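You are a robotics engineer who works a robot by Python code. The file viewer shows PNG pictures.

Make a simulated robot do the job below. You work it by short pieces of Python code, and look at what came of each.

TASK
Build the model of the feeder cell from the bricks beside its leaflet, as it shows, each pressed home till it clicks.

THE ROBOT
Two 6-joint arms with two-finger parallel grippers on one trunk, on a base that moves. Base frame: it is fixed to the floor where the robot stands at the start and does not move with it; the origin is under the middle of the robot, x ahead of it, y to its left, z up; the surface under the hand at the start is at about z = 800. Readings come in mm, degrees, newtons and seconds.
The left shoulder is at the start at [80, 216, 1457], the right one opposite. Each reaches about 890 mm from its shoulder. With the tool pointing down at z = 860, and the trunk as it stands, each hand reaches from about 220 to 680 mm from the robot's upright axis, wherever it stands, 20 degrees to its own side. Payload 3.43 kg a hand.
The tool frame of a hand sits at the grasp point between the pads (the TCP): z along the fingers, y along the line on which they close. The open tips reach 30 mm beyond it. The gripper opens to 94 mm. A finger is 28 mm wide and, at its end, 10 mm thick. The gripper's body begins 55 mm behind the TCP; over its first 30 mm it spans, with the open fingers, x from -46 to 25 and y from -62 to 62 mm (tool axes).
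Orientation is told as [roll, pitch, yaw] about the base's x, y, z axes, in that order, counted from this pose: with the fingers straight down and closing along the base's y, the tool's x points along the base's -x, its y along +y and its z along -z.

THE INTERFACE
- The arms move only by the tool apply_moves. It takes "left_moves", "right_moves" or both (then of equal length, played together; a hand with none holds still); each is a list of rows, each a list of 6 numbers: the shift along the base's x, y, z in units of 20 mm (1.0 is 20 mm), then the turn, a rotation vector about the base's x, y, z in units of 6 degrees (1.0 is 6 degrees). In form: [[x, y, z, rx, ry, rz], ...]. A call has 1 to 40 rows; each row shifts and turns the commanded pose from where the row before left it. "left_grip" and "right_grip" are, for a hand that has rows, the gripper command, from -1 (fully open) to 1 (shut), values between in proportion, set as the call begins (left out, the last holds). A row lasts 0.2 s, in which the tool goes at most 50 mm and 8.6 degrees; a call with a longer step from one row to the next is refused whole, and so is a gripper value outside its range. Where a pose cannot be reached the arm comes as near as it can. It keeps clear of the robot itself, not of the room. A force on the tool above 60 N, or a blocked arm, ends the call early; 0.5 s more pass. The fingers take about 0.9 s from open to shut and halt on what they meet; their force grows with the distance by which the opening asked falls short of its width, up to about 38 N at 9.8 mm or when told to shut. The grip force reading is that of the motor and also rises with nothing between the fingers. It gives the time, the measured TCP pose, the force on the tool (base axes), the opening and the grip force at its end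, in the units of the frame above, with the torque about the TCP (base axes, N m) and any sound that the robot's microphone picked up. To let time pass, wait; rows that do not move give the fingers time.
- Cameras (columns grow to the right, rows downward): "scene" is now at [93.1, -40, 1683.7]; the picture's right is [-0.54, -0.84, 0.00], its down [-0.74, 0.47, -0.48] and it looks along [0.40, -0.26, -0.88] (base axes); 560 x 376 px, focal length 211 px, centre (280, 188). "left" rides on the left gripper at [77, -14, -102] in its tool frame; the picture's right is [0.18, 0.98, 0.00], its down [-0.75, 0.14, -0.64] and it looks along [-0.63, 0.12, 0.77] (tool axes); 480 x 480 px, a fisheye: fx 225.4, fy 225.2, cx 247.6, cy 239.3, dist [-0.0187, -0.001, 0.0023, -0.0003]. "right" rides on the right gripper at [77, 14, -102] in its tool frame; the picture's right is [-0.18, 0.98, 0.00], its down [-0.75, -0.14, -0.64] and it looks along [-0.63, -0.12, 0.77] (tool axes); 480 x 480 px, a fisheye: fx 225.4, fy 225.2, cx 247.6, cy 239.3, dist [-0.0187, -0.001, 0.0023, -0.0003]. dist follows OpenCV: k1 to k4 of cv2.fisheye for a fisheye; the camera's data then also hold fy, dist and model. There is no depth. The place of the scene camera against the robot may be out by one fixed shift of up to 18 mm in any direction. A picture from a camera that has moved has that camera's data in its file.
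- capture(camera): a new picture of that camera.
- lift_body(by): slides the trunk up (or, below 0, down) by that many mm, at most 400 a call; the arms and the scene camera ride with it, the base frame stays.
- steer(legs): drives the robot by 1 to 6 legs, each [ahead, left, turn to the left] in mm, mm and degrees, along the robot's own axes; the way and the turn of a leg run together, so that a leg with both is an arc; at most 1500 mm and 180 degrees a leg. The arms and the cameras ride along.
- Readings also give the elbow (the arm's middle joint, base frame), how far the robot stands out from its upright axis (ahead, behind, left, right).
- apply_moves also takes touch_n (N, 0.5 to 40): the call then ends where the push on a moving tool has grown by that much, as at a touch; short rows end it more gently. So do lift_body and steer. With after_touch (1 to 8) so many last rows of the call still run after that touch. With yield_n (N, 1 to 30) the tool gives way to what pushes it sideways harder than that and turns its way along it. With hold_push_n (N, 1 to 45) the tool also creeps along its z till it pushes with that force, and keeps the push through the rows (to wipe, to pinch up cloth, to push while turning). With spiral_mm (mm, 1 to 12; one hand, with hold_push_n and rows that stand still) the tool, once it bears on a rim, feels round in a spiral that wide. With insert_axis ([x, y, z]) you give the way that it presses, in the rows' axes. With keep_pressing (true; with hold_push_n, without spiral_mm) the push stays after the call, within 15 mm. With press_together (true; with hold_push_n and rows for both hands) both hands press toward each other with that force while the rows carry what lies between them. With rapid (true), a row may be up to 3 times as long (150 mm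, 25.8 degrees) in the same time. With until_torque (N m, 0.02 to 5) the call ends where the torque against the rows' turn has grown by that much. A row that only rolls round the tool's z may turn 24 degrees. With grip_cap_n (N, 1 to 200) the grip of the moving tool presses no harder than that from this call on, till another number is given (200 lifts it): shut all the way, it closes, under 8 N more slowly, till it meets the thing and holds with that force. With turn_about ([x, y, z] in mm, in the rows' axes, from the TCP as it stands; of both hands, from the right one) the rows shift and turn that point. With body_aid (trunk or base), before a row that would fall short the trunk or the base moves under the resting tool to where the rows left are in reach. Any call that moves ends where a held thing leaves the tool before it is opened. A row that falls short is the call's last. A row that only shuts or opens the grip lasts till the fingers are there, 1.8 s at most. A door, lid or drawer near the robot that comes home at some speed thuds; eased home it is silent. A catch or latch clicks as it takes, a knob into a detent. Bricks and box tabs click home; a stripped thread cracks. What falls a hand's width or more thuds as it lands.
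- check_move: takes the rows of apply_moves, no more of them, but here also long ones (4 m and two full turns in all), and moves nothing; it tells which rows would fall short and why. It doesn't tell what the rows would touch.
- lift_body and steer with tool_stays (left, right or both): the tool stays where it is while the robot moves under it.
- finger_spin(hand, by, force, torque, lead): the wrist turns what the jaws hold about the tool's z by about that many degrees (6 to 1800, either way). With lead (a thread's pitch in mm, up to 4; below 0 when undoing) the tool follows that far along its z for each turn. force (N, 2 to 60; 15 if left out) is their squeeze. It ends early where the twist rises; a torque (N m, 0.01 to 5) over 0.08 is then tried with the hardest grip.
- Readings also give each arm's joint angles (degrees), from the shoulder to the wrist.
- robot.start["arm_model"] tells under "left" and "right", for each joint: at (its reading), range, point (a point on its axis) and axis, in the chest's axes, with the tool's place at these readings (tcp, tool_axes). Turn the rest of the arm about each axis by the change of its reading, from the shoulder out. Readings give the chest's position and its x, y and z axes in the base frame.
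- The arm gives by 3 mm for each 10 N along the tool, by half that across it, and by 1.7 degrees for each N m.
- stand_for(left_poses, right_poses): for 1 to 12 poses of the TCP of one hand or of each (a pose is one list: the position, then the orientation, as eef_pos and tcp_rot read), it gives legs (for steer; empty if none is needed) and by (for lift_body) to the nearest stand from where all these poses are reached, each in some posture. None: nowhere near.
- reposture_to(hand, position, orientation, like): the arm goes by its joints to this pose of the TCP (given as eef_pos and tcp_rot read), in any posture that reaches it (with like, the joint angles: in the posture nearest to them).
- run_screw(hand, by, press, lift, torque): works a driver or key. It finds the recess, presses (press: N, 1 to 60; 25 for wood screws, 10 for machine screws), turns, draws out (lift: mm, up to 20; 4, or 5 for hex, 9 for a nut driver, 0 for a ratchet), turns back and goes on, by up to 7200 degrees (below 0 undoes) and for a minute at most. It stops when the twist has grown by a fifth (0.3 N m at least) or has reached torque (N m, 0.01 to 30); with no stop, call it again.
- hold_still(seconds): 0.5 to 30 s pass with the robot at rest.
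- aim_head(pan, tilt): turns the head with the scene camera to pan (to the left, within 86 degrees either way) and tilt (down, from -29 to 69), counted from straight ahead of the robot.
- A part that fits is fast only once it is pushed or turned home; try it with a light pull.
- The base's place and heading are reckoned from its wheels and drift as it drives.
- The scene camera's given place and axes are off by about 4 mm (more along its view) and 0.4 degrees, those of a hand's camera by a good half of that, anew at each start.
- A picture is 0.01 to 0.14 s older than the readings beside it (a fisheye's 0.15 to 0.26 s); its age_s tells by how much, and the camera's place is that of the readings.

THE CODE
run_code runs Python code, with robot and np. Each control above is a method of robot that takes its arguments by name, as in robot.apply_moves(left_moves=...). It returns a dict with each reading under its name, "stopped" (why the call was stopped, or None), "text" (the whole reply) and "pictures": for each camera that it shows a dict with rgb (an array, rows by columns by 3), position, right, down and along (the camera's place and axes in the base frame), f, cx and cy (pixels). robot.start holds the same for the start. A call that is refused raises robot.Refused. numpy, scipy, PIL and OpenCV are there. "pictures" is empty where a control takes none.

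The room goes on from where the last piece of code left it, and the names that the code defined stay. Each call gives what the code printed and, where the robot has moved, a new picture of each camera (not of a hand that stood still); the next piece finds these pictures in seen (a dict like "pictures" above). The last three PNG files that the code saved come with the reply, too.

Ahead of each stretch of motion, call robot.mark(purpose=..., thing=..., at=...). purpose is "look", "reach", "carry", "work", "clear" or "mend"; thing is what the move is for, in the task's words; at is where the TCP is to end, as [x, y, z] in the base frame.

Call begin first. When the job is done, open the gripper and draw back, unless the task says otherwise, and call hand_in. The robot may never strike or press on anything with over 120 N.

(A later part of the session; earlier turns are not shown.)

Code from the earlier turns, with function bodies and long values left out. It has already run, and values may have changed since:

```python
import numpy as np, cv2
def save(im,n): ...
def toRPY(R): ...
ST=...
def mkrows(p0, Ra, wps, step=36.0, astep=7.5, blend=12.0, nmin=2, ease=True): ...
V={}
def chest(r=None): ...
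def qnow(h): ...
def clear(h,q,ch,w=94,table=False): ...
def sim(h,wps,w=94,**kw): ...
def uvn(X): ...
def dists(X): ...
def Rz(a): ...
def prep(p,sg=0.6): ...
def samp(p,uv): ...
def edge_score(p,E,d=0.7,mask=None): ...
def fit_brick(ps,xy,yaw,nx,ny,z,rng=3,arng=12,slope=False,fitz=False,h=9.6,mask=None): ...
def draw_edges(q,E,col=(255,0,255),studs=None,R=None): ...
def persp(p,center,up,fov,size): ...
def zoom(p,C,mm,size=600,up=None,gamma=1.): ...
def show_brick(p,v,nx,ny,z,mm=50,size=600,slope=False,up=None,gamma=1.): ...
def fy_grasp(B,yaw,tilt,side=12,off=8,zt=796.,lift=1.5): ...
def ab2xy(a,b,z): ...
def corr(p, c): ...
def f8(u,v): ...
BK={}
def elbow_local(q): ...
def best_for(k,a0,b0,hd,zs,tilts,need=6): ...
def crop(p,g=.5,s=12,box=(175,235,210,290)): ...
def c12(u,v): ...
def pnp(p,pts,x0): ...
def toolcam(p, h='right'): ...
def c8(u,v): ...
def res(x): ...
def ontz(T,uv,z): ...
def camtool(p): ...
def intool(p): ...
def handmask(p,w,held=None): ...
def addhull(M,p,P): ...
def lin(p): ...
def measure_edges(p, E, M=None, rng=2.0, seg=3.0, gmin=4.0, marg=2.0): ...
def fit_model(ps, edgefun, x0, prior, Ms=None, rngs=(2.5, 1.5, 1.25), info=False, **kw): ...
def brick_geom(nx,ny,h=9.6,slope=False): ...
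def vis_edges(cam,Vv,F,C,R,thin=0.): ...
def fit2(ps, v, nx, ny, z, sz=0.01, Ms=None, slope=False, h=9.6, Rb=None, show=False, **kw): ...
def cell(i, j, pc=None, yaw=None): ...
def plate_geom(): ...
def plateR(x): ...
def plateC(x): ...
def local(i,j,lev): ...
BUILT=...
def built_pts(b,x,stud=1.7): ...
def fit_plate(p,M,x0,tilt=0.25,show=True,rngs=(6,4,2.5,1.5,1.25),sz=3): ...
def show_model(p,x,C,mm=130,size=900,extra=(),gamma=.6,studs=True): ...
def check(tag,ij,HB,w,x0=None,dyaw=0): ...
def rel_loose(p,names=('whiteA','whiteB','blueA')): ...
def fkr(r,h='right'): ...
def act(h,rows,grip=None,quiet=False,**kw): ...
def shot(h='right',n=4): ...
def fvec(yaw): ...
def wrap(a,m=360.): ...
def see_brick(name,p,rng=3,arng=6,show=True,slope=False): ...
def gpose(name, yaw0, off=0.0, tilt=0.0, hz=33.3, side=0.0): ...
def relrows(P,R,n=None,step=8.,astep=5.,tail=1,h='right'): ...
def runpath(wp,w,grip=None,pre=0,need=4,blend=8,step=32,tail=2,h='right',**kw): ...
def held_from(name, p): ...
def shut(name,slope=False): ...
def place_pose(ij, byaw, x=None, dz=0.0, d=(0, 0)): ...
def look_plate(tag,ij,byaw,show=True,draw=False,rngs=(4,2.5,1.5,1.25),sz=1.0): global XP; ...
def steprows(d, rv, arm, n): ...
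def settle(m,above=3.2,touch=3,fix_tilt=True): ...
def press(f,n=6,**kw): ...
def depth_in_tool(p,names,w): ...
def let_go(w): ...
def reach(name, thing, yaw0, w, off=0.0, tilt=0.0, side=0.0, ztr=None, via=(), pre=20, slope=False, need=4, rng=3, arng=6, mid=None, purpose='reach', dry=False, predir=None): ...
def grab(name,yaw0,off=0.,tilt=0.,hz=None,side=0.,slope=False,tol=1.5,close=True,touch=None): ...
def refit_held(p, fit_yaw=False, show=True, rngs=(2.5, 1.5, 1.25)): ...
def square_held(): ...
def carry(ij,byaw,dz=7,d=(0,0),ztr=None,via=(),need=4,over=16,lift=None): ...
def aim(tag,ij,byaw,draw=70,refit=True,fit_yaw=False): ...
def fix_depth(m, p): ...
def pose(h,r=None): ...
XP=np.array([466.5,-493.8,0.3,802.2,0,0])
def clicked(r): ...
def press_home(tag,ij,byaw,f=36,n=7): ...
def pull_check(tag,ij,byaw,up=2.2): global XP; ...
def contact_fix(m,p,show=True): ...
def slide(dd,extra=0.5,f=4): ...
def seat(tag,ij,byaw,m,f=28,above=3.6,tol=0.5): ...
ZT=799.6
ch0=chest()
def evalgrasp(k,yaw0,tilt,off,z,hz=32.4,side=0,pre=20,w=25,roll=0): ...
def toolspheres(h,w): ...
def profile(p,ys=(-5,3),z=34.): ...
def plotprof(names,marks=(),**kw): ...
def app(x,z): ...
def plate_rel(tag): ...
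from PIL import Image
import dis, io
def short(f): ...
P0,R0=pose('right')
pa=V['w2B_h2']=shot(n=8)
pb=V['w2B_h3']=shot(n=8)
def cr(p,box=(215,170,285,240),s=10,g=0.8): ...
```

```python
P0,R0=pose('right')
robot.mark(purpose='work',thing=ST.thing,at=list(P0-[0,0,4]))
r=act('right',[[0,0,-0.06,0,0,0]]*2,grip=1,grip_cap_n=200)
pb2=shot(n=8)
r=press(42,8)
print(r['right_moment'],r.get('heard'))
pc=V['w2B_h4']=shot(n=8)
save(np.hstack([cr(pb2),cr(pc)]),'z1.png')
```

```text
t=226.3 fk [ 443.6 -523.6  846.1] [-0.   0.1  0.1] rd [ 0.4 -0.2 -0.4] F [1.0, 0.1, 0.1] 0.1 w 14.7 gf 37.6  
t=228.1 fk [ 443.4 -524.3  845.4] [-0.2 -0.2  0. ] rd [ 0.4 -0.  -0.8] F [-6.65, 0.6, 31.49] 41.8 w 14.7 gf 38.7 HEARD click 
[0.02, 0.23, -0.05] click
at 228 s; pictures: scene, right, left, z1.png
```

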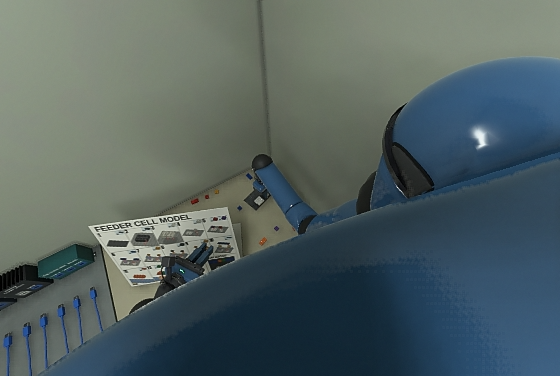

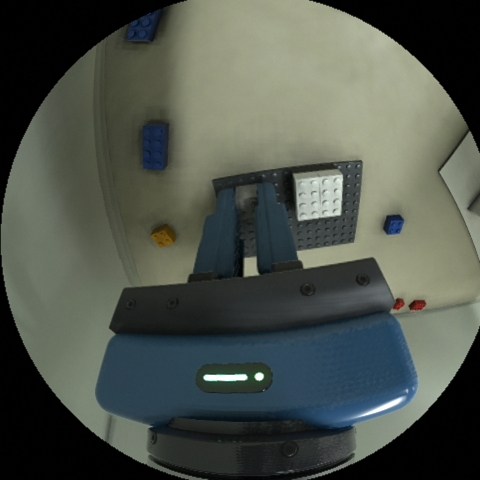

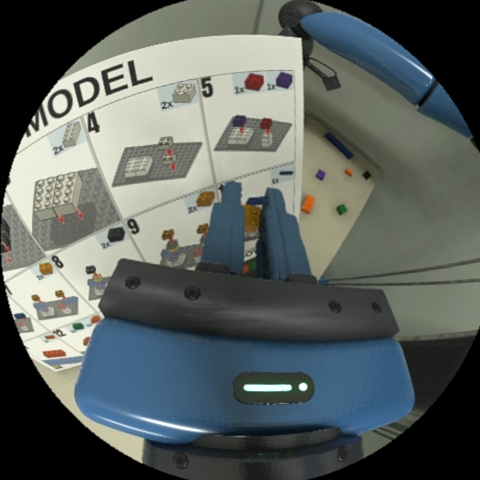

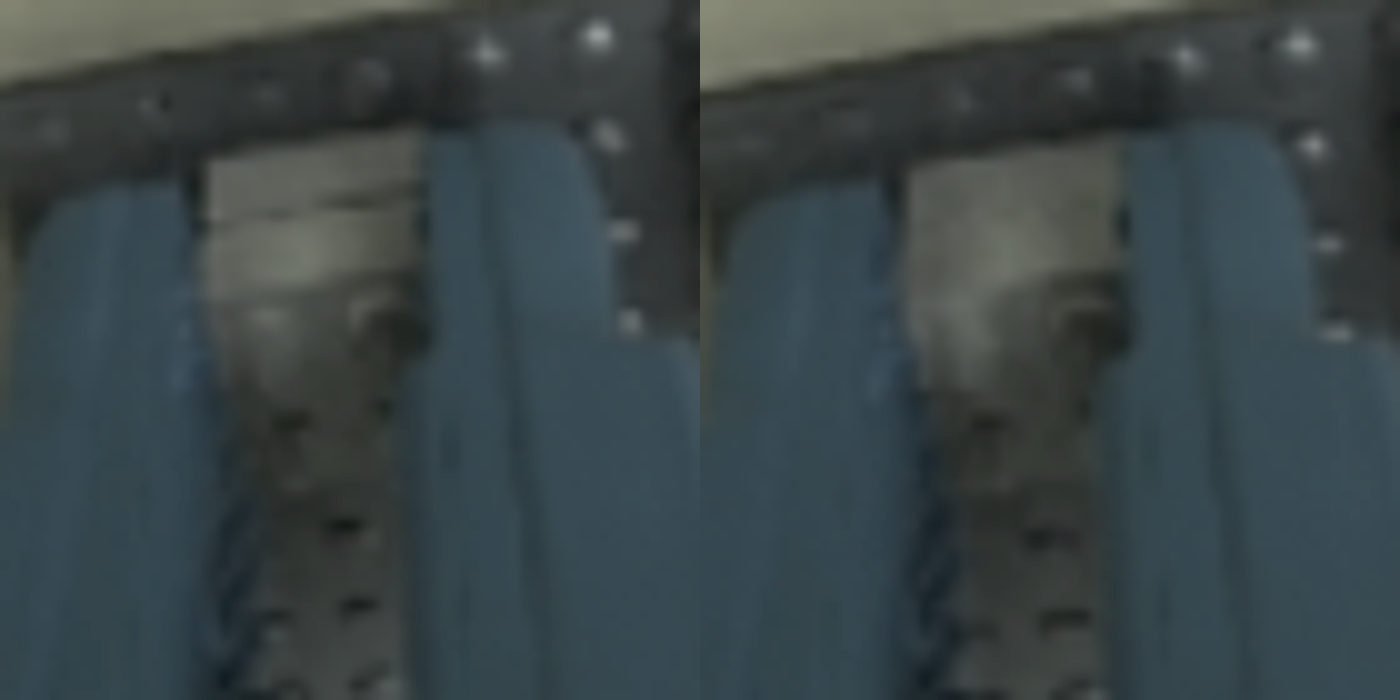

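```python
BUILT.append(('w2B',11,2,1,2,2,0,False))
print(ch0, chest())
print({k:np.round(b['v'],1).tolist() for k,b in BK.items()})
for z in (1430,1436,1442,1450):
    for tilt in (-10,-12,-14,-16):
        for off in (0,2):
            print(z,tilt,off,evalgrasp('red',-34,tilt,off,z))
short(reach); short(grab); short(gpose); short(runpath); short(clear); short(dists); short(toolspheres)
```

```text
')], 14)
1436 -10 2 (3.018459408670658, [(0, 'box-back'), (11, 'body-back'), (17, 'finger-back')], 20)
1436 -12 0 (0.07632412092659724, [(1, 'box-back'), (12, 'body-back'), (15, 'finger-back')], 12)
1436 -12 2 (0.014982375908785884, [(3, 'box-back'), (14, 'body-back'), (17, 'finger-back')], 19)
1436 -14 0 (0.021161056053468918, [(4, 'box-back'), (14, 'fore-leaf'), (15, 'body-back')], 25)
1436 -14 2 (0.012365290400655825, [(6, 'box-back'), (12, 'fore-leaf'), (17, 'body-back')], 26)
1436 -16 0 (0.00579355070641089, [(6, 'fore-leaf'), (7, 'box-back'), (15, 'finger-back')], 29)
1436 -16 2 (0.004147679536118232, [(4, 'fore-leaf'), (9, 'box-back'), (17, 'finger-back')], 31)
1442 -10 0 (7.96405261219411, [(-2, 'box-back'), (9, 'body-back'), (14, 'fore-leaf')], 35)
1442 -10 2 (18.36404079548614, [(0, 'box-back'), (11, 'body-back'), (17, 'finger-back')], 18)
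1442 -12 0 (10.547937932442998, [(1, 'box-back'), (12, 'body-back'), (15, 'finger-back')], 13)
1442 -12 2 (3.354735670529451, [(3, 'box-back'), (14, 'body-back'), (17, 'finger-back')], 11)
1442 -14 0 (0.023316383561948897, [(4, 'box-back'), (15, 'body-back'), (15, 'finger-back')], 16)
1442 -14 2 (0.009672979992039341, [(6, 'box-back'), (17, 'body-back'), (17, 'finger-back')], 20)
1442 -16 0 (0.024115527122998363, [(7, 'box-back'), (11, 'fore-leaf'), (15, 'finger-back')], 25)
1442 -16 2 (0.01452547805071248, [(9, 'box-back'), (9, 'fore-leaf'), (17, 'finger-back')], 26)
1450 -10 0 (12.94388868236269, [(-2, 'box-back'), (9, 'body-back'), (15, 'finger-back')], 14)
1450 -10 2 (14.041672780095974, [(-9, 'box-back'), (2, 'body-back'), (3, 'finger-back')], 2)
1450 -12 0 (6.914499530612564, [(1, 'box-back'), (12, 'body-back'), (13, 'fore-leaf')], 35)
1450 -12 2 (19.207452351119795, [(3, 'box-back'), (14, 'body-back'), (17, 'finger-back')], 18)
1450 -14 0 (4.70644690943391, [(4, 'box-back'), (15, 'body-back'), (15, 'finger-back')], 27)
1450 -14 2 (3.618167119086869, [(6, 'box-back'), (17, 'body-back'), (17, 'finger-back')], 7)
1450 -16 0 (0.8937313291880051, [(7, 'box-back'), (15, 'finger-back'), (17, 'fore-leaf')], 11)
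1450 -16 2 (0.036342759457158445, [(9, 'box-back'), (15, 'fore-leaf'), (17, 'finger-back')], 15)
reach: thing ST ->thing; w ST ->w; gpose name, yaw0 off, tilt HZ side C6 unpack_sequence2 ->P; ->R; pose 'right' C1 unpack_sequence2 ->p0; ->Ra; ST last 'right_gripper_width' [] ->w0; ztr copy1 to_bool jif_true28 ; max p0 2 [] 24 + ZT 30 + 30 + C2 ->ztr; np array|self p0 0 [] p0 1 [] ztr blist3 C1 ->A; P predir jif_not_none24 np array|self 0 0 pre blist3 C1 jump_forward25 np array|self predir float C2 + ->Q; np array|self Q 0 [] Q 1 [] max Q 2 [] 12 + min ztr Q 2 [] 30 + C2 C2 blist3 C1 ->B; A B - blist0 (1, 1, 0) list_extend1 * ->u; u np linalg norm|self u C1 /= ->u; list via C1 mid jif_not_none8 B u 8 * + jump_forward1 mid R btuple2 Q R btuple2 blist2 + ->wp; dry to_bool jif_false35 sim 'right' A Ra btuple2 blist1 wp + P R btuple2 blist1 + max w w0 C2 C3 return_value robot mark|self purpose, thing list P C1 ('purpose', 'thing', 'at') C3 ; w w0 2 + bool(>) jif_false47 act 'right' mkrows p0 Ra A Ra btuple2 blist1 14 False ('step', 'ease') C5 True ('quiet',) C3 ; runpath wp w gripval w C1 need ('grip', 'need') C4 ; jump_forward17 runpath A Ra btuple2 blist1 wp + w0 need ('need',) C3 ; shot C0 copy1 ->p; V name '_far' + ->; see_brick name p rng, arng slope ('rng', 'arng', 'slope') C5 ->v; BK name [] ->b; save show_brick p v b 'nx' [] b 'ny' [] ZT b 'nx' [] 6 bool(<) jif_false2 70 jump_forward1 120 600 0.7 slope ('gamma', 'slope') C9 'f.png' C2 ; return_const0

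grab: gpose name, yaw0 off, tilt hz copy1 to_bool jif_true6 ; HZ side C6 unpack_sequence2 ->P, R; touch jif_not_none2 bmap0 jump_forward8 dict touch ('touch_n',) C1 ->kw; ST last 'right_gripper_width' [] ST w 4 + bool(>) jif_false28 gripval ST w C1 kw 'grip' ->; act 'right' relrows P, R 9 2 ('step', 'tail') C4 btuple2 bmap0 kw dict_merge1 C1 ->r; r 'stopped' [] to_bool jif_false1 return_const0 shot C0 copy1 ->p; V name '_pre' + ->; see_brick name, p 0 slope ('rng', 'slope') C4 ; held_from name, p C2 unpack_sequence2 ->hb; ->hR; wrap BK name [] 'v' [] 2 [] toRPY camtool p C1 1 [] C1 2 [] - 90.0 C2 ->ye; print '   brick in tool' np round|self hb 2 C2 'yaw off %.2f' ye % C3 ; abs ye C1 tol bool(>) jif_true7 close to_bool jif_true1 return_const0 shut name, slope C2 return_value

gpose: BK name [] 'v' [] ->v, yaw0; wrap v 2 [] yaw0 - 90.0 C2 + ->yaw; toolR 0 tilt, yaw blist3 C1 ->R; np array|self v 0 [] v 1 [] ZT hz + 30 - 14 abs np sin|self np radians|self tilt C1 C1 C1 * + blist3 C1 off fvec yaw C1 * - side fvec yaw 90 + C1 * + ->tip; tip 30 R None None bslice2 2 btuple2 [] * - R btuple2 return_value

runpath: pose h C1 unpack_sequence2 ->p0, Ra; 0.0 blist1 6 * blist1 pre * mkrows p0, Ra wp, step 7.8 blend C6 + 0.0 blist1 6 * blist1 tail * + ->rows; simrows h, rows w C3 unpack_sequence3 ->m, e; ->_; robot check_move () bmap0 h '_moves' + rows bmap1 dict_merge1 C1 'text' [] ->t; m, need bool(<) jif_true6 'every row' t contains_op1 jif_false19 RuntimeError 'not run: ' m convert_value1 format_simple ' ' t convert_value1 format_simple bstring4 C1 raise_varargs1 act h, rows grip btuple3 bmap0 kw dict_merge1 C1 return_value

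clear: fk h, q ch C3 unpack_sequence4 ->p, R; ->pts, axs; blist0 ->S; toolspheres h, w C2 get_iter for_iter69 unpack_sequence3 ->nm, P; ->r, S; append|self nm, P R T @ p + np full|self len P C1 r C2 btuple3 C1 ; jump_backward71 end_for ; np linspace|self 0 1 14 C3 None None bslice2 None btuple2 [] ->t; S append|self 'upper' pts 1 [] t, pts 3 [] pts 1 [] - * + np full|self 14 58.0 C2 btuple3 C1 ; S append|self 'fore' pts 3 [] t, pts 5 [] pts 3 [] - * + np linspace|self 52 36 14 C3 btuple3 C1 ; bmap0 ->out; S get_iter for_iter205 unpack_sequence3 ->nm, P; ->r; dists P C1 items|self C0 get_iter for_iter74 unpack_sequence2 ->k; ->d; min out get|self nm '-' + k + 1000000000.0 C2 float d r - min|self C0 C1 C2 out, nm '-' + k + ->; jump_backward76 end_for ; table to_bool jif_true2 jump_backward118 nm 'finger' bool(!=) jif_true2 jump_backward126 min out get|self nm '-table' + 1000000000.0 C2 float P None None bslice2 2 btuple2 [] r - min|self C0 ENV 'zt' [] - C1 C2 out, nm '-table' + ->; jump_backward207 end_for ; out return_value

dists: ENV ->E; bmap0 ->D; E 'back' [] X None None bslice2 None 2 bslice2 btuple2 [] E 'a' [] @ - D 'back' ->; X None None bslice2 None 2 bslice2 btuple2 [] E 'b' [] @ E 'right' [] - D 'right' ->; X, E 'BL' [] - ->Y, Y; E 'lex' [] @ ->u, Y; E 'lup' [] @ ->v, Y; E 'ln' [] @ ->n; np sqrt|self np maximum|self np maximum|self -1 u - u 429 - C2 0 C2 2 ** np maximum|self np maximum|self -5 v - v 303 - C2 0 C2 2 ** + np maximum|self np maximum|self n -5 n - C2 0 C2 2 ** + C1 D 'leaf' ->; np array|self E 'lex' [] 1 [] unary_negative E 'lex' [] 0 [] 0 blist3 C1 ->bk; np stack|self Y, bk @ Y None None bslice2 2 btuple2 [] blist2 1 C2 ->P; np array|self 0 0.0 blist2 C1 np array|self 175 0.0 blist2 C1 np array|self 121 206.0 blist2 C1 ->C, B; ->A; np minimum|self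 np minimum|self segd P, A B C3 segd P, B C C3 C2 segd P, C A C3 C2 ->d2; n 0 < P, B - np array|self 206 54.0 blist2 C1 @ 0 < & ->ins; 0 d2, ins ->; np maximum|self np minimum|self np abs|self u 88 - C1 np abs|self u 333 - C1 C2 5 - 0 C2 ->du; np hypot|self du, d2 C2 D 'strut' ->; X None None bslice2 None 2 bslice2 btuple2 [] E 'a' [] @ E 'back' [] 742 - - ->aa, X; None None bslice2 None 2 bslice2 btuple2 [] E 'b' [] @ E 'right' [] 497 + - ->bb; np sqrt|self np maximum|self 660 aa - 0 C2 2 ** np maximum|self 335 bb - 0 C2 2 ** + np maximum|self X None None bslice2 2 btuple2 [] 860 - 0 C2 2 ** + C1 D 'hub' ->; D return_value

toolspheres: _ts h, w C2 ->L, L; get_iter n P r swap4 blist0 swap2 get_iter for_iter32 unpack_sequence3 ->n, P; ->r, n; 'box' bool(==) jif_false17 n boxpts (-46, -25) (-21, 21) (-88, -55) (2, 3, 3) C4 r btuple3 jump_forward3 n, P r btuple3 list_append2 jump_backward34 end_for ; swap4 ->r; ->P; ->n; return_value swap2 ; swap4 ->r; ->P; ->n; reraise0
at 228 s; pictures: none, as the robot has not moved
```

```python
HZ=31.7
for tilt,off in [(-13,2),(-14,2),(-15,2)]:
    P,R=gpose('red',-34,off,tilt,HZ,0)
    p0,Ra=pose('right')
    rows=mkrows(p0,Ra,[(p0+[0,0,28],Ra),(P+[-6,-4,40],R),(P+[0,0,20],R),(P,R)],32,7.8,8)
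    print(np.round(P,1),robot.check_move(right_moves=rows)['text'][:600])
print([ (round(r['time']),r['chest position'][2]) for h,rows,kw,r in ST.log[-60:]])
```

```text
[ 635.9 -331.2  833.8] right hand would fall short: row 12, 13 (row 12: the arm is stretched; short by 17.0 mm and 0.0 degrees; the last pose is in reach with the trunk moved by -150.0 mm; with body_aid the robot looks for a place from which the rows are in reach)
[ 635.5 -330.9  833.9] right hand would fall short: row 12, 13 (row 12: the arm is stretched; short by 13.0 mm and 0.0 degrees; the last pose is in reach with the trunk moved by -150.0 mm; with body_aid the robot looks for a place from which the rows are in reach)
[ 635.1 -330.6  834. ] right hand would fall short: row 12, 13 (row 12: the arm is stretched; short by 11.0 mm and 0.0 degrees; the last pose is in reach with the trunk moved by -150.0 mm; with body_aid the robot looks for a place from which the rows are in reach)
[(124, 1488.7), (126, 1488.7), (128, 1488.7), (130, 1489.0), (131, 1488.2), (132, 1488.3), (134, 1488.3), (150, 1489.4), (152, 1490.5), (153, 1489.1), (154, 1489.2), (154, 1489.2), (156, 1489.2), (156, 1489.2), (158, 1489.2), (160, 1489.2), (162, 1489.2), (166, 1489.2), (168, 1489.2), (170, 1489.2), (171, 1490.1), (172, 1490.1), (172, 1490.1), (173, 1490.1), (177, 1490.1), (179, 1490.1), (181, 1490.1), (183, 1490.1), (185, 1490.1), (187, 1490.1), (189, 1489.5), (190, 1489.0), (191, 1489.0), (191, 1489.0), (192, 1489.0), (193, 1489.0), (195, 1489.0), (198, 1450.8), (200, 1450.8), (203, 1450.8), (205, 1450.7), (206, 1450.7), (208, 1450.9), (209, 1451.5), (210, 1451.2), (212, 1450.6), (213, 1450.5), (214, 1450.6), (215, 1450.6), (216, 1450.6), (218, 1450.6), (219, 1451.2), (221, 1451.2), (221, 1449.9), (222, 1450.0), (223, 1450.0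), (224, 1450.0), (225, 1450.0), (226, 1450.0), (228, 1452.5)]
at 228 s; pictures: scene
```

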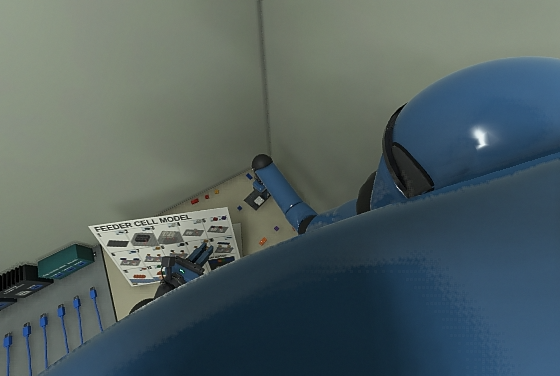

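```python
import linecache
ch=(chest()[0]+[0,0,-18],chest()[1]); print('left',sorted([(round(v),k) for k,v in clear('left',qnow('left'),ch,15,True).items()])[:2])
print(evalgrasp('red',-34,-13,2,1433,hz=31.7))
r=press(1,6,quiet=True) if False else press(1,6)
let_go(25)
HZ=31.7
reach('red','red 2x2',-34,25,off=2,tilt=-13,pre=38,ztr=885)
r=robot.lift_body(by=-18); ST.last=r; print(pose('right')[0],r['chest position'],r['stopped'])
p=V['red_far2']=shot(n=6); see_brick('red',p,rng=2,arng=4)
P,R=gpose('red',-34,2,-13,HZ,0)
print(P,robot.check_move(right_moves=relrows(P,R))['text'][:300])
save(show_brick(p,BK['red']['v'],2,2,ZT,70,700,gamma=0.7),'f.png')
```

```text
left [(32, 'finger-leaf'), (34, 'finger-strut')]
(0.015010999263400958, [(4, 'box-back'), (13, 'fore-leaf'), (15, 'body-back')], 26)
t=229.5 fk [ 443.8 -524.3  844.8] [-0.   0.1  0.1] rd [ 0.3 -0.4 -0.1] F [-1.96, 0.48, 8.29] 2.0 w 14.7 gf 38.0  
clearance [('box-back', (4, 12)), ('body-back', (15, 12)), ('fore-leaf', (16, 9)), ('finger-back', (17, 14))] ikerr 0.0 q [-27.  38.  37.  -9. -67.  45.] n 15
t=233.6 fk [ 637.  -331.9  872.3] [ -0.  -12.8 -33.6] rd [-0.2  0.1  0.1] F [-0.69, 0.16, -0.31] -0.5 w 24.6 gf 0.0  
   fit [ 643.54 -334.7   -33.33  799.6    -0.31] sd [0.09 0.08 0.75 0.01 0.08] n 24 rms 0.15
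[ 637.03065925 -332.37443636  854.31316363] [42.5, -176.2, 1434.1] None
   fit [ 643.54 -334.78  -32.71  799.6    -0.24] sd [0.09 0.09 0.76 0.01 0.07] n 24 rms 0.14
[ 636.44946998 -330.28592047  833.76062622] every row is in reach
at 235 s; pictures: scene, right, left, f.png
```

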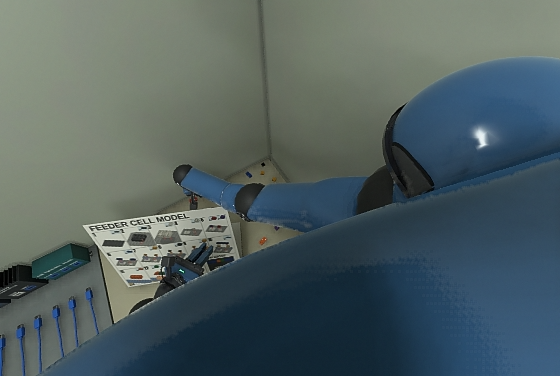

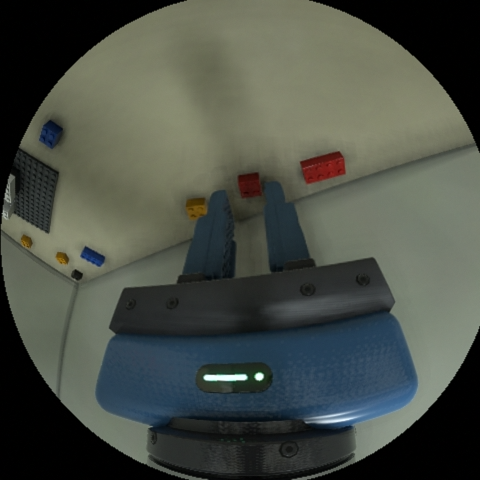

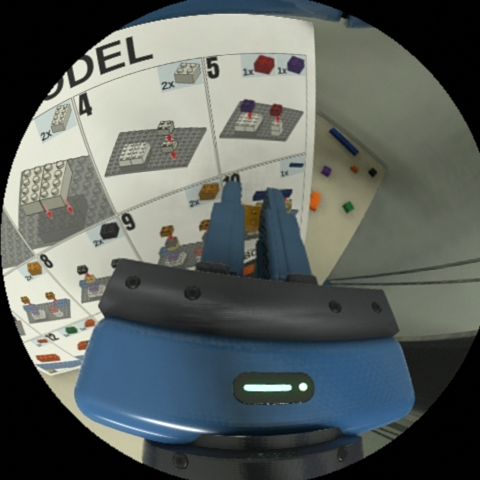

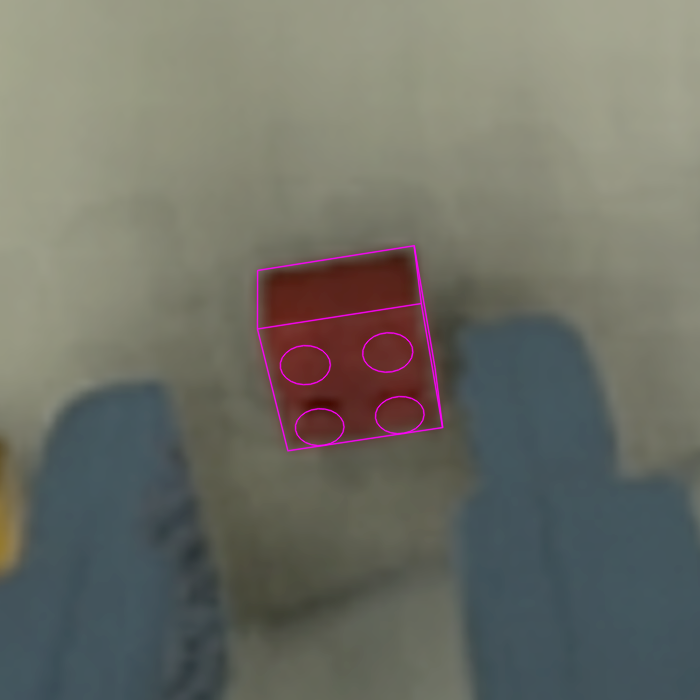

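```python
H=grab('red',-34,off=2,tilt=-13,hz=31.7,tol=3)
if H:
    square_held(); print(H['hb'], ST.last['right_force'])
    P,R=place_pose((11,2,2),0); print(P,toRPY(R))
```

```text
t=236.0 fk [ 636.3 -330.5  834. ] [  0.  -12.8 -33.1] rd [-0.1 -0.1 -0.4] F [0.35, -0.22, 0.3] -0.2 w 24.6 gf 0.1  
   fit [ 644.4  -335.32  -31.34  799.6    -0.23] sd [0.11 0.12 0.93 0.01 0.11] n 24 rms 0.20
   brick in tool [-2.04  0.29 35.6 ] yaw off 1.80
t=237.8 fk [ 636.5 -330.8  834.2] [ -0.2 -13.2 -33. ] rd [ 0.   0.3 -0.1] F [0.01, -0.15, 0.21] 1.6 w 15.3 gf 4.3  
   fit [ 644.79 -336.16  -28.88  799.6    -0.21] sd [2.47 4.39 3.19 0.01 0.2 ] n 6 rms 0.12
   held [-2.16  0.07 35.95] yaw off 4.11
[-2.15902152 -0.18       35.94890781] [-0.9, -0.4, 1.6]
[ 434.2664942  -524.67307314  856.16421143] [  0.24153158 -13.196451    -0.88660227]
at 238 s; pictures: scene, right, g.png
```

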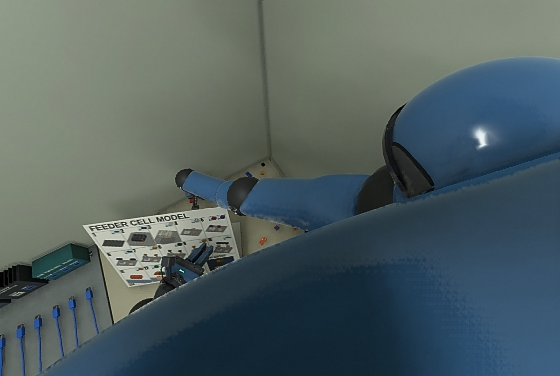

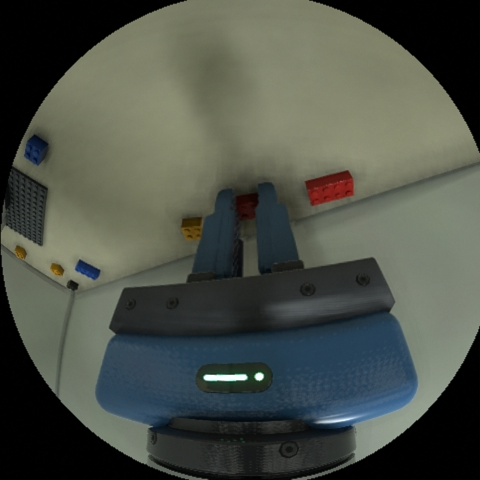

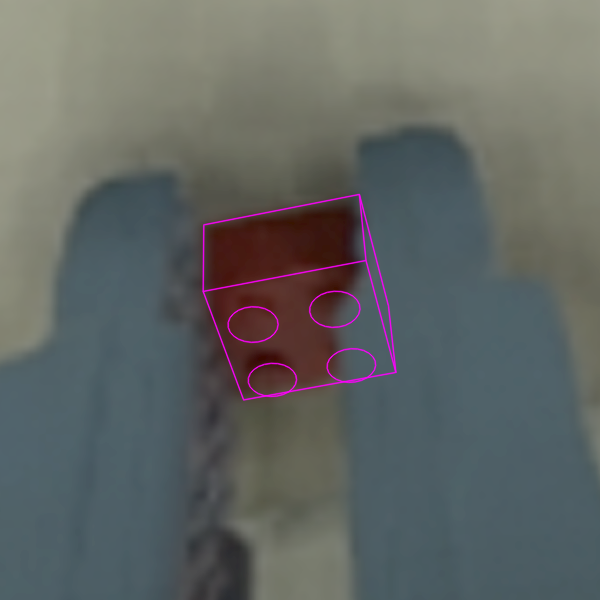

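```python
print(XP)
p=V['w2B_h4']; x=fit_plate(p,handmask(p,p['w']),[467,-491.5,0.5,ZT+3.2,-0.1,0.4],sz=1,show=True)
XP=x.copy(); XP[4:]=0
ST.held['hb']=np.array([-2.05,-0.18,35.7])
carry((11,2,2),0,dz=6,over=18,lift=(-10,3,34))
m=aim('re1',(11,2,2),0,draw=80)
```

```text
[ 467.76488478 -492.44178538    0.69937862  802.33493492    0.            0.        ]
   plate [ 465.67 -491.81    1.37  802.63   -0.06    0.81   -0.12] sd [0.32 0.08 0.07 0.5  0.15 0.17 0.2 ] n 74 rms 0.11
clearance [('fore-leaf', (-4, 4)), ('box-back', (4, 0)), ('body-back', (15, 0)), ('finger-back', (18, 0))] ikerr 0.0 q [  4.  -1.  96.   5. -83. -21.] n 16
Traceback (most recent call last):
  File "code126", line 5, in <module>
    carry((11,2,2),0,dz=6,over=18,lift=(-10,3,34))
    ~~~~~^^^^^^^^^^^^^^^^^^^^^^^^^^^^^^^^^^^^^^^^^
RuntimeError: not run: -4 every row is in reach
at 238 s; pictures: scene
```

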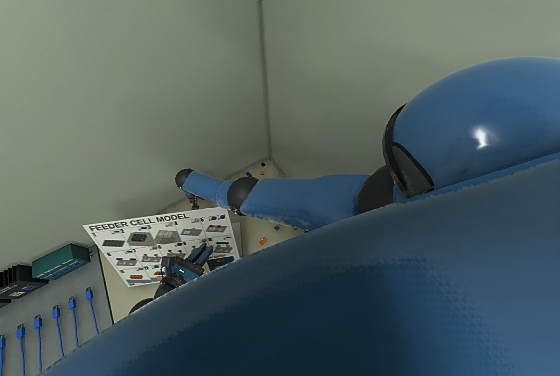

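```python
p0,Ra=pose('right')
P,R=place_pose((11,2,2),0,dz=6)
robot.mark(purpose='carry',thing='red 2x2',at=list(place_pose((11,2,2),0)[0]))
r=robot.lift_body(by=32); ST.last=r; p0,Ra=pose('right'); print(p0,r['chest position'],r['stopped'],r['right_gripper_width'])
zt=P[2]+16
wp=[(p0+[-25,-35,zt-p0[2]],Ra),(np.array([P[0]+4,P[1]+4,zt]),R),(P,R)]
sim('right',wp,15)
runpath(wp,15,grip=1,grip_cap_n=200,blend=8)
m=aim('re1',(11,2,2),0,draw=80)
```

```text
[ 636.69636442 -330.96900132  864.84146526] [42.9, -176.5, 1463.0] None 15.3
clearance [('box-back', (7, 0)), ('fore-leaf', (17, 2)), ('body-back', (19, 0)), ('finger-back', (21, 0))] ikerr 0.0 q [  3.  -1.  90.   5. -78. -22.] n 11
clearance [('box-back', (7, 0)), ('fore-leaf', (17, 2)), ('body-back', (18, 0)), ('finger-back', (21, 0))] ikerr 0.0 q [  3.  -1.  90.   5. -78. -22.] n 14
t=241.7 fk [ 431.9 -524.9  861.1] [  0.6 -13.1   0. ] rd [-0.7 -0.3 -0.3] F [-0.09, -0.07, -0.49] 0.2 w 14.6 gf 35.8  
   held refit [ 0.03  0.   -0.37] sd [0.11 0.01 0.12] n 12 rms 0.12
   plate [ 465.26 -491.24    1.37  801.83   -0.29    0.75   -0.29] sd [0.56 0.1  0.1  0.66 0.14 0.22 0.25] n 85 rms 0.12
   to go [ 0.82  0.93 -5.15] yaw -0.33 tilt [-0.34 -0.14]
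at 242 s; pictures: scene, right, left, m.png
```

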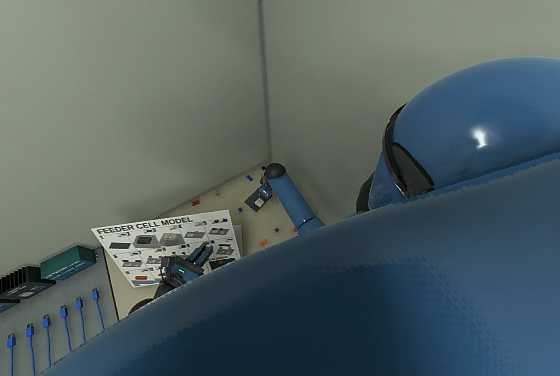

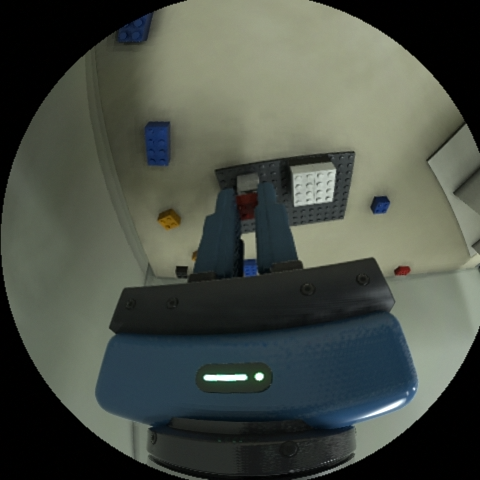

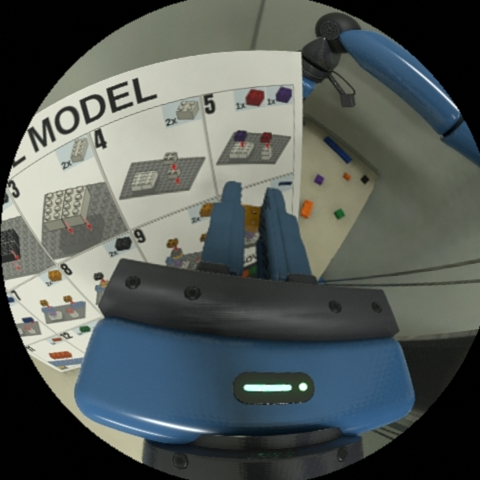

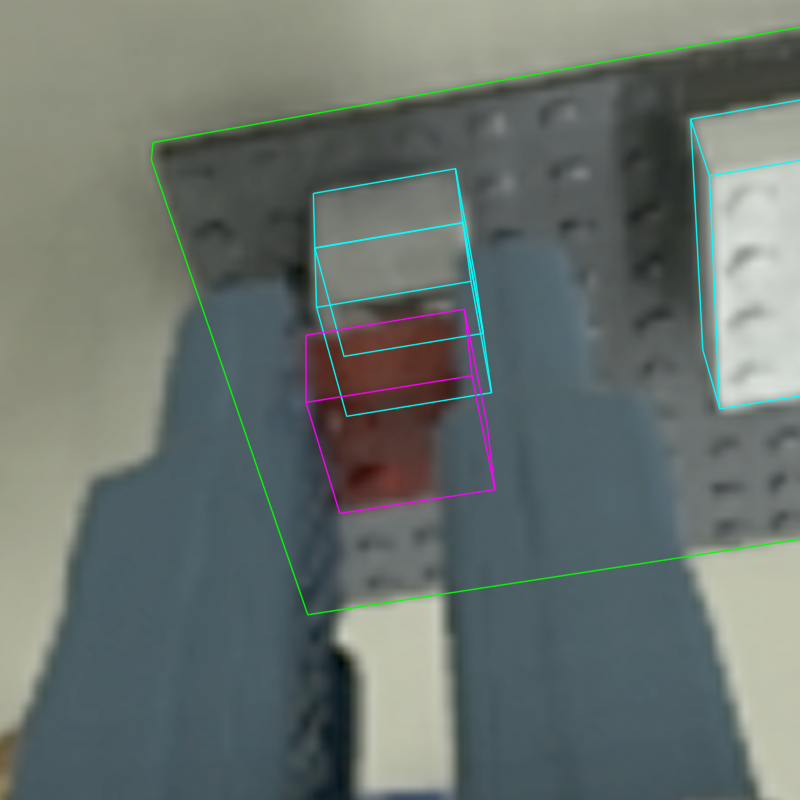

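```python
ok,m=seat('re',(11,2,2),0,m,f=42)
print(ok)
save(np.hstack([cr(V['ret']),cr(shot(n=6))]),'z1.png')
```

```text
t=243.8 fk [ 432.5 -523.3  857.1] [  0.6 -13.1  -0.5] rd [-0.9  0.5 -0.5] F [0.3, 0.2, 0.0] 0.0 w 14.6 gf 36.5  stopped in row 8 (right hand): the force on the tool changed by as much as was asked; the commanded pose now lies on the row's line, as far along as t
   to go [ 0.19 -0.23 -1.31] yaw 0.21 tilt [-0.32 -0.13]
   if on the studs: [ 0.55 -0.27 -1.7 ]
t=245.3 fk [ 431.9 -523.4  856.6] [  0.5 -13.2  -0.5] rd [ 0.2  0.1 -0.4] F [-0.8, 0.19, 4.77] 5.8 w 14.6 gf 36.3  
   to go [-0.02  0.1  -1.39] yaw -0.03 tilt [-0.25  0.01]
   sank -0.08
   if on the studs: [ 0.27  0.07 -1.7 ]
t=246.9 fk [ 432.9 -523.6  855.2] [  0.3 -14.4  -0.6] rd [ 0.1 -0.6  0.2] F [-6.49, 0.57, 31.33] 39.9 w 14.6 gf 36.2 HEARD click 
   moment [0.09, -0.17, 0.05]
   to go [-0.61  0.08  1.01] yaw 0.03 tilt [-0.01  1.21]
True
at 247 s; pictures: scene, right, left, m.png, z1.png
```

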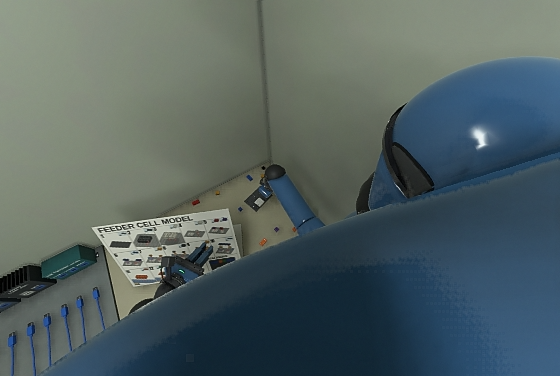

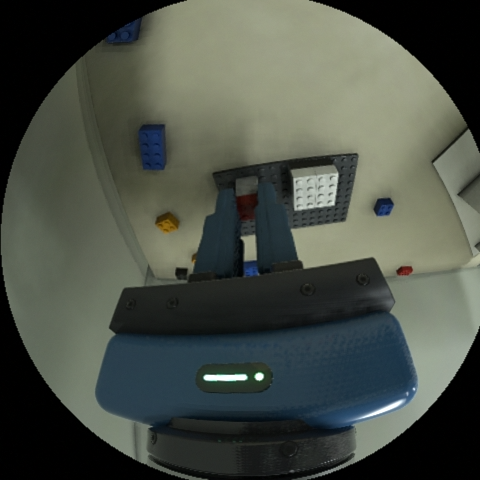

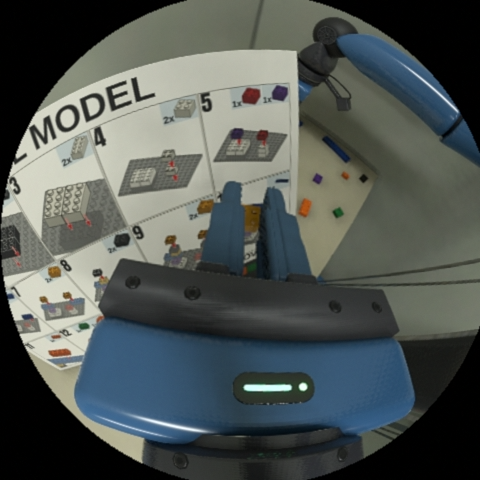

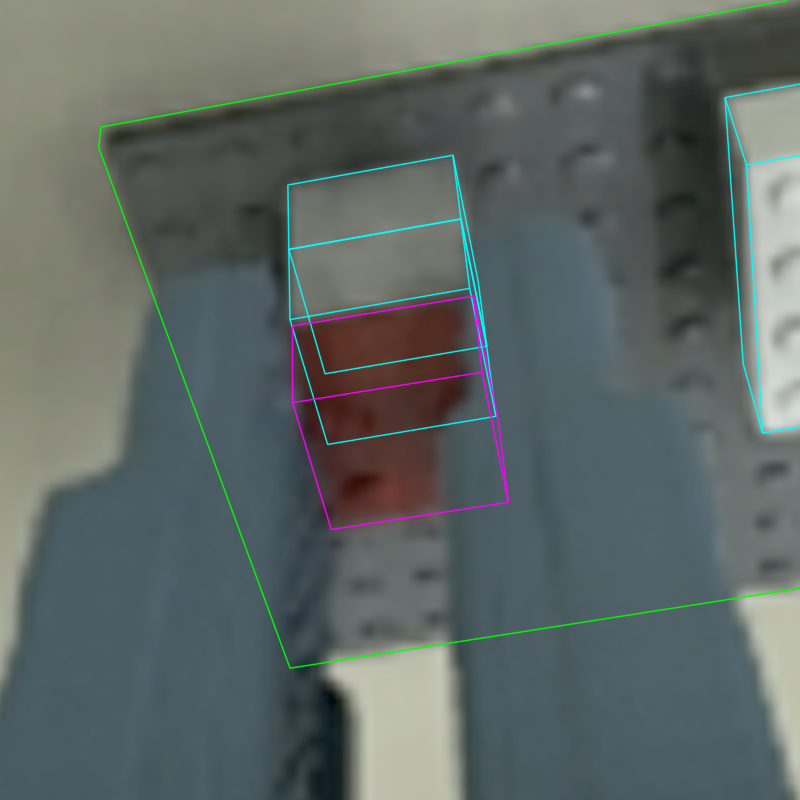

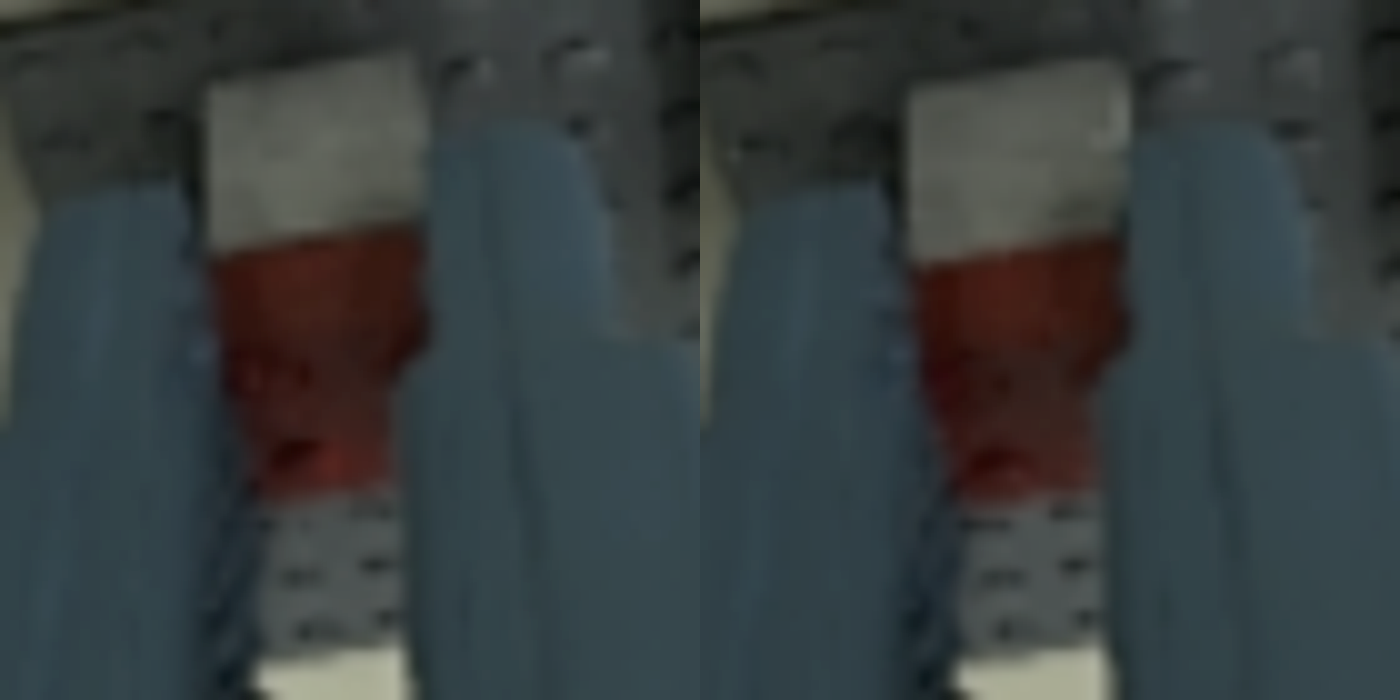

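```python
good=pull_check('re4',(11,2,2),0)
print(good,XP)
if good:
    let_go(24)
    HZ=34.0
    reach('purple','purple 2x2',-5,25,off=0,tilt=0,ztr=882,rng=5,arng=10)
```

```text
to go [-0.96  0.06  0.82] yaw -0.02 tilt [-0.25 -0.08]
   to go [-0.72  0.11  0.57] yaw -0.00 tilt [-0.28 -0.18]
   pull: force before 0.3 after -0.3, hand rose 1.6, gap grew 0.25 pop None
True [ 465.64295218 -491.02440524    1.11565569  802.3649068     0.            0.        ]
clearance [('body-right', (58, 0)), ('upper-right', (61, 10)), ('fore-right', (67, 10)), ('flange-right', (74, 0))] ikerr 0.0 q [-10. -17. 105.   0. -89.  -4.] n 11
t=252.7 fk [ 301.  -434.3  854.2] [ 0.  -0.1 -4.2] rd [-0.5 -0.3  0.6] F [0.01, 0.22, -0.35] 0.3 w 23.6 gf 0.0  
   fit [ 300.47 -434.29   -4.48  799.6    -0.21] sd [0.09 0.08 0.73 0.01 0.07] n 21 rms 0.18
at 253 s; pictures: scene, right, left, f.png
```

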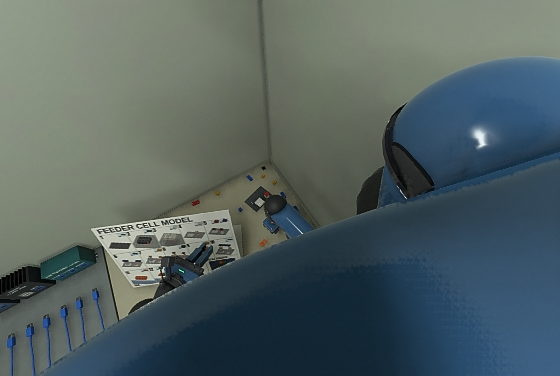

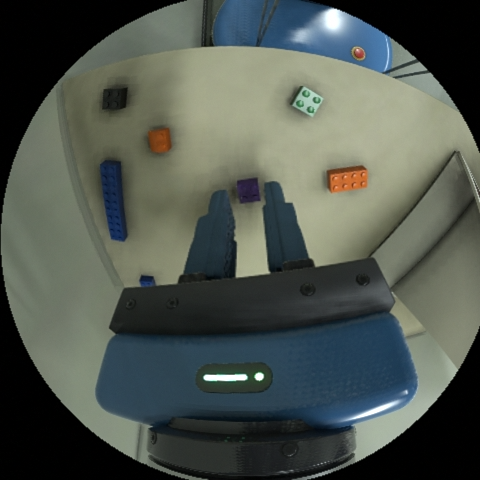

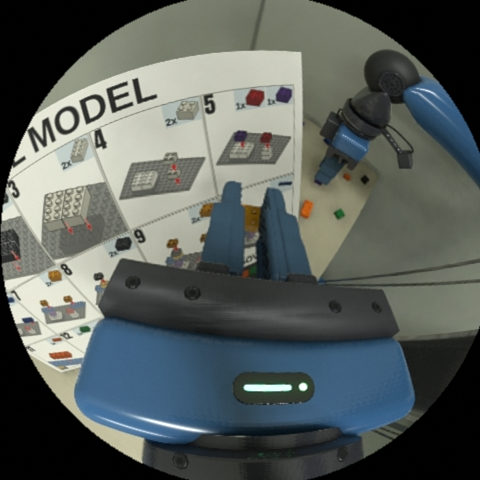

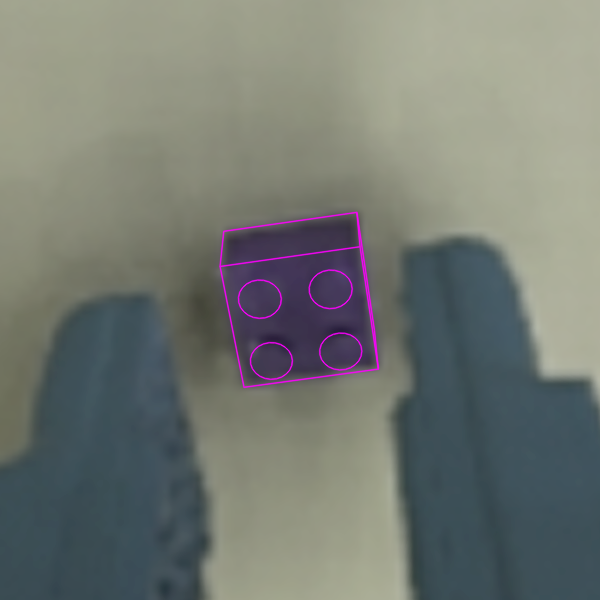

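```python
for h,rows,kw,r in ST.log[-9:]:
    print(round(r['time'],1),len(rows),kw,'heard',r.get('heard'),'F',r[h+'_force'],r[h+'_moment'],'pos',r[h+'_eef_pos'],r[h+'_tcp_rot'])
b=(222,168,278,232)
save(np.hstack([cr(V[k],b,8,0.7) for k in ('rep','re4a','re4b')]),'z1.png')
```

```text
241.7 14 {'grip_cap_n': 200} heard None F [0.6, 0.5, 0.2] [0.01, 0.01, 0.01] pos [431.2, -525.2, 860.8] [0.5, -12.6, 0.9]
243.8 9 {'touch_n': 2} heard None F [0.3, 0.2, 0.0] [0.0, 0.01, 0.0] pos [431.6, -522.8, 856.6] [0.5, -12.6, 0.3]
245.3 7 {'hold_push_n': 4, 'insert_axis': [0, 0, -1]} heard None F [-1.9, 1.2, 5.8] [-0.02, 0.0, 0.01] pos [432.1, -523.3, 856.2] [0.3, -12.9, 0.3]
246.9 7 {'hold_push_n': 42, 'insert_axis': [0, 0, -1]} heard click F [-9.0, 1.5, 39.9] [0.09, -0.17, 0.05] pos [433.0, -524.2, 855.4] [0.2, -14.0, 0.2]
248.3 6 {'hold_push_n': 1, 'insert_axis': [0, 0, -1]} heard pop F [0.6, 0.2, 0.3] [-0.02, -0.08, 0.0] pos [433.9, -523.2, 855.8] [0.4, -12.7, 0.3]
249.0 3 {} heard None F [0.2, 0.2, -0.3] [0.01, -0.02, 0.01] pos [433.1, -524.2, 857.4] [0.4, -12.6, 0.4]
249.5 1 {} heard None F [1.1, -0.1, 1.0] [-0.03, -0.01, 0.0] pos [433.4, -524.3, 855.2] [0.3, -12.8, 0.3]
250.4 2 {} heard None F [0.1, 0.7, -0.1] [-0.03, -0.02, 0.01] pos [433.3, -524.2, 854.9] [0.3, -12.8, 0.3]
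252.7 11 {} heard None F [0.1, 1.0, 0.3] [0.0, -0.01, -0.03] pos [300.5, -434.6, 854.8] [0.1, 0.3, -3.5]
at 253 s; pictures: z1.png
```

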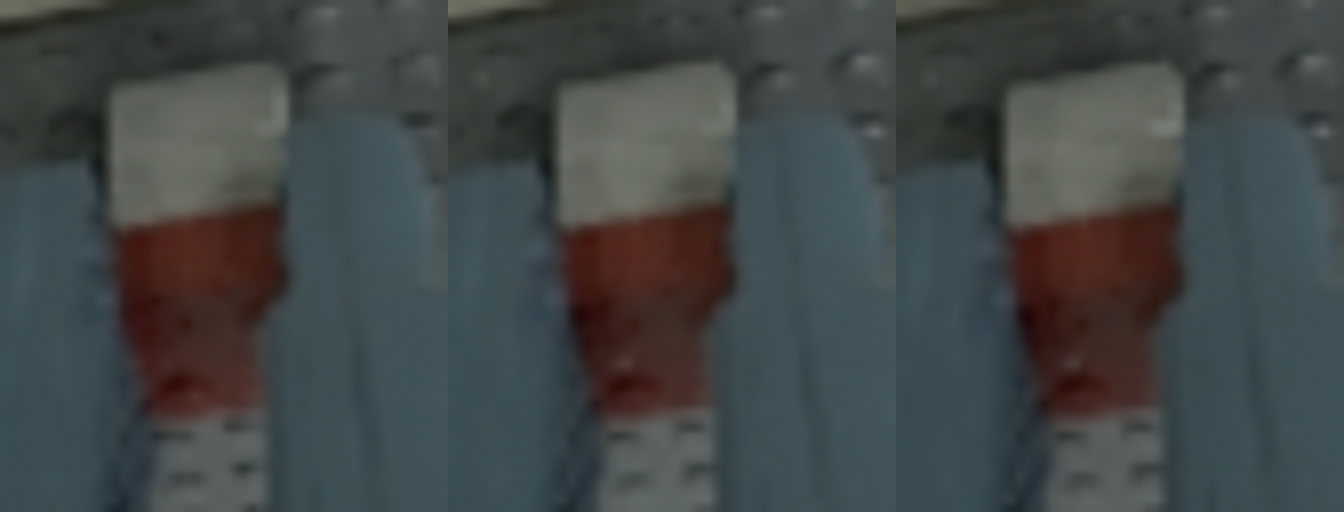

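```python
AX=[-0.11,0.0,-1.0]
def press(f,n=6,ax=None,**kw):
    a=np.array(ax if ax is not None else AX,float); a/=np.linalg.norm(a)
    return act('right',[[0.0]*6]*n,hold_push_n=f,insert_axis=[float(v) for v in a],**kw)
H=grab('purple',-5,off=0,tol=3)
if H:
    square_held(); print(H['hb'])
    print(toRPY(place_pose((5,2,2),0)[1]))
    carry((5,2,2),0,dz=6,over=16,lift=(4,0,28))
    m=aim('pu1',(5,2,2),0,draw=80)
```

```text
t=254.2 fk [ 301.3 -434.6  833.4] [ 0.  -0.1 -4.2] rd [-0.3 -0.7  0.3] F [0.12, -0.08, 0.19] 0.6 w 23.6 gf 0.1  
   fit [ 300.39 -434.04   -5.01  799.6    -0.16] sd [0.08 0.16 1.09 0.01 0.1 ] n 22 rms 0.23
   brick in tool [ 0.59  0.47 33.81] yaw off -0.76
t=256.1 fk [ 301.1 -434.7  832.9] [ 0.  -0.  -4.2] rd [-0.  -0.7  0.4] F [-0.03, -0.1, -0.07] -1.3 w 15.2 gf 7.5  
   fit [ 300.18 -434.52   -3.05  799.6    -0.2 ] sd [0.29 4.99 1.99 0.01 0.11] n 5 rms 0.07
   held [ 0.56 -0.01 33.31] yaw off 1.19
[ 0.55648568 -0.18       33.31306282]
[-0.12048096 -0.0051795  -0.42843401]
clearance [('upper-right', (62, 1)), ('fore-right', (68, 1)), ('body-leaf', (88, 3)), ('fore-leaf', (88, 4))] ikerr 0.0 q [ -6.   6.  83.  -0. -90. -11.] n 11
t=258.4 fk [ 442.8 -475.   861.4] [-0.4  0.1 -0.7] rd [ 0.4 -0.2  0.7] F [0.01, -0.39, -0.48] 0.9 w 14.5 gf 38.1  
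   held refit [-0.05 -0.   -0.14] sd [0.08 0.01 0.12] n 12 rms 0.18
   plate [ 466.42 -492.34    1.16  803.03   -0.29    0.43   -0.16] sd [0.36 0.1  0.07 0.59 0.21 0.17 0.2 ] n 69 rms 0.12
   to go [ 0.39 -1.43 -5.79] yaw 0.36 tilt [ 0.26 -0.13]
at 258 s; pictures: scene, right, g.png, m.png
```

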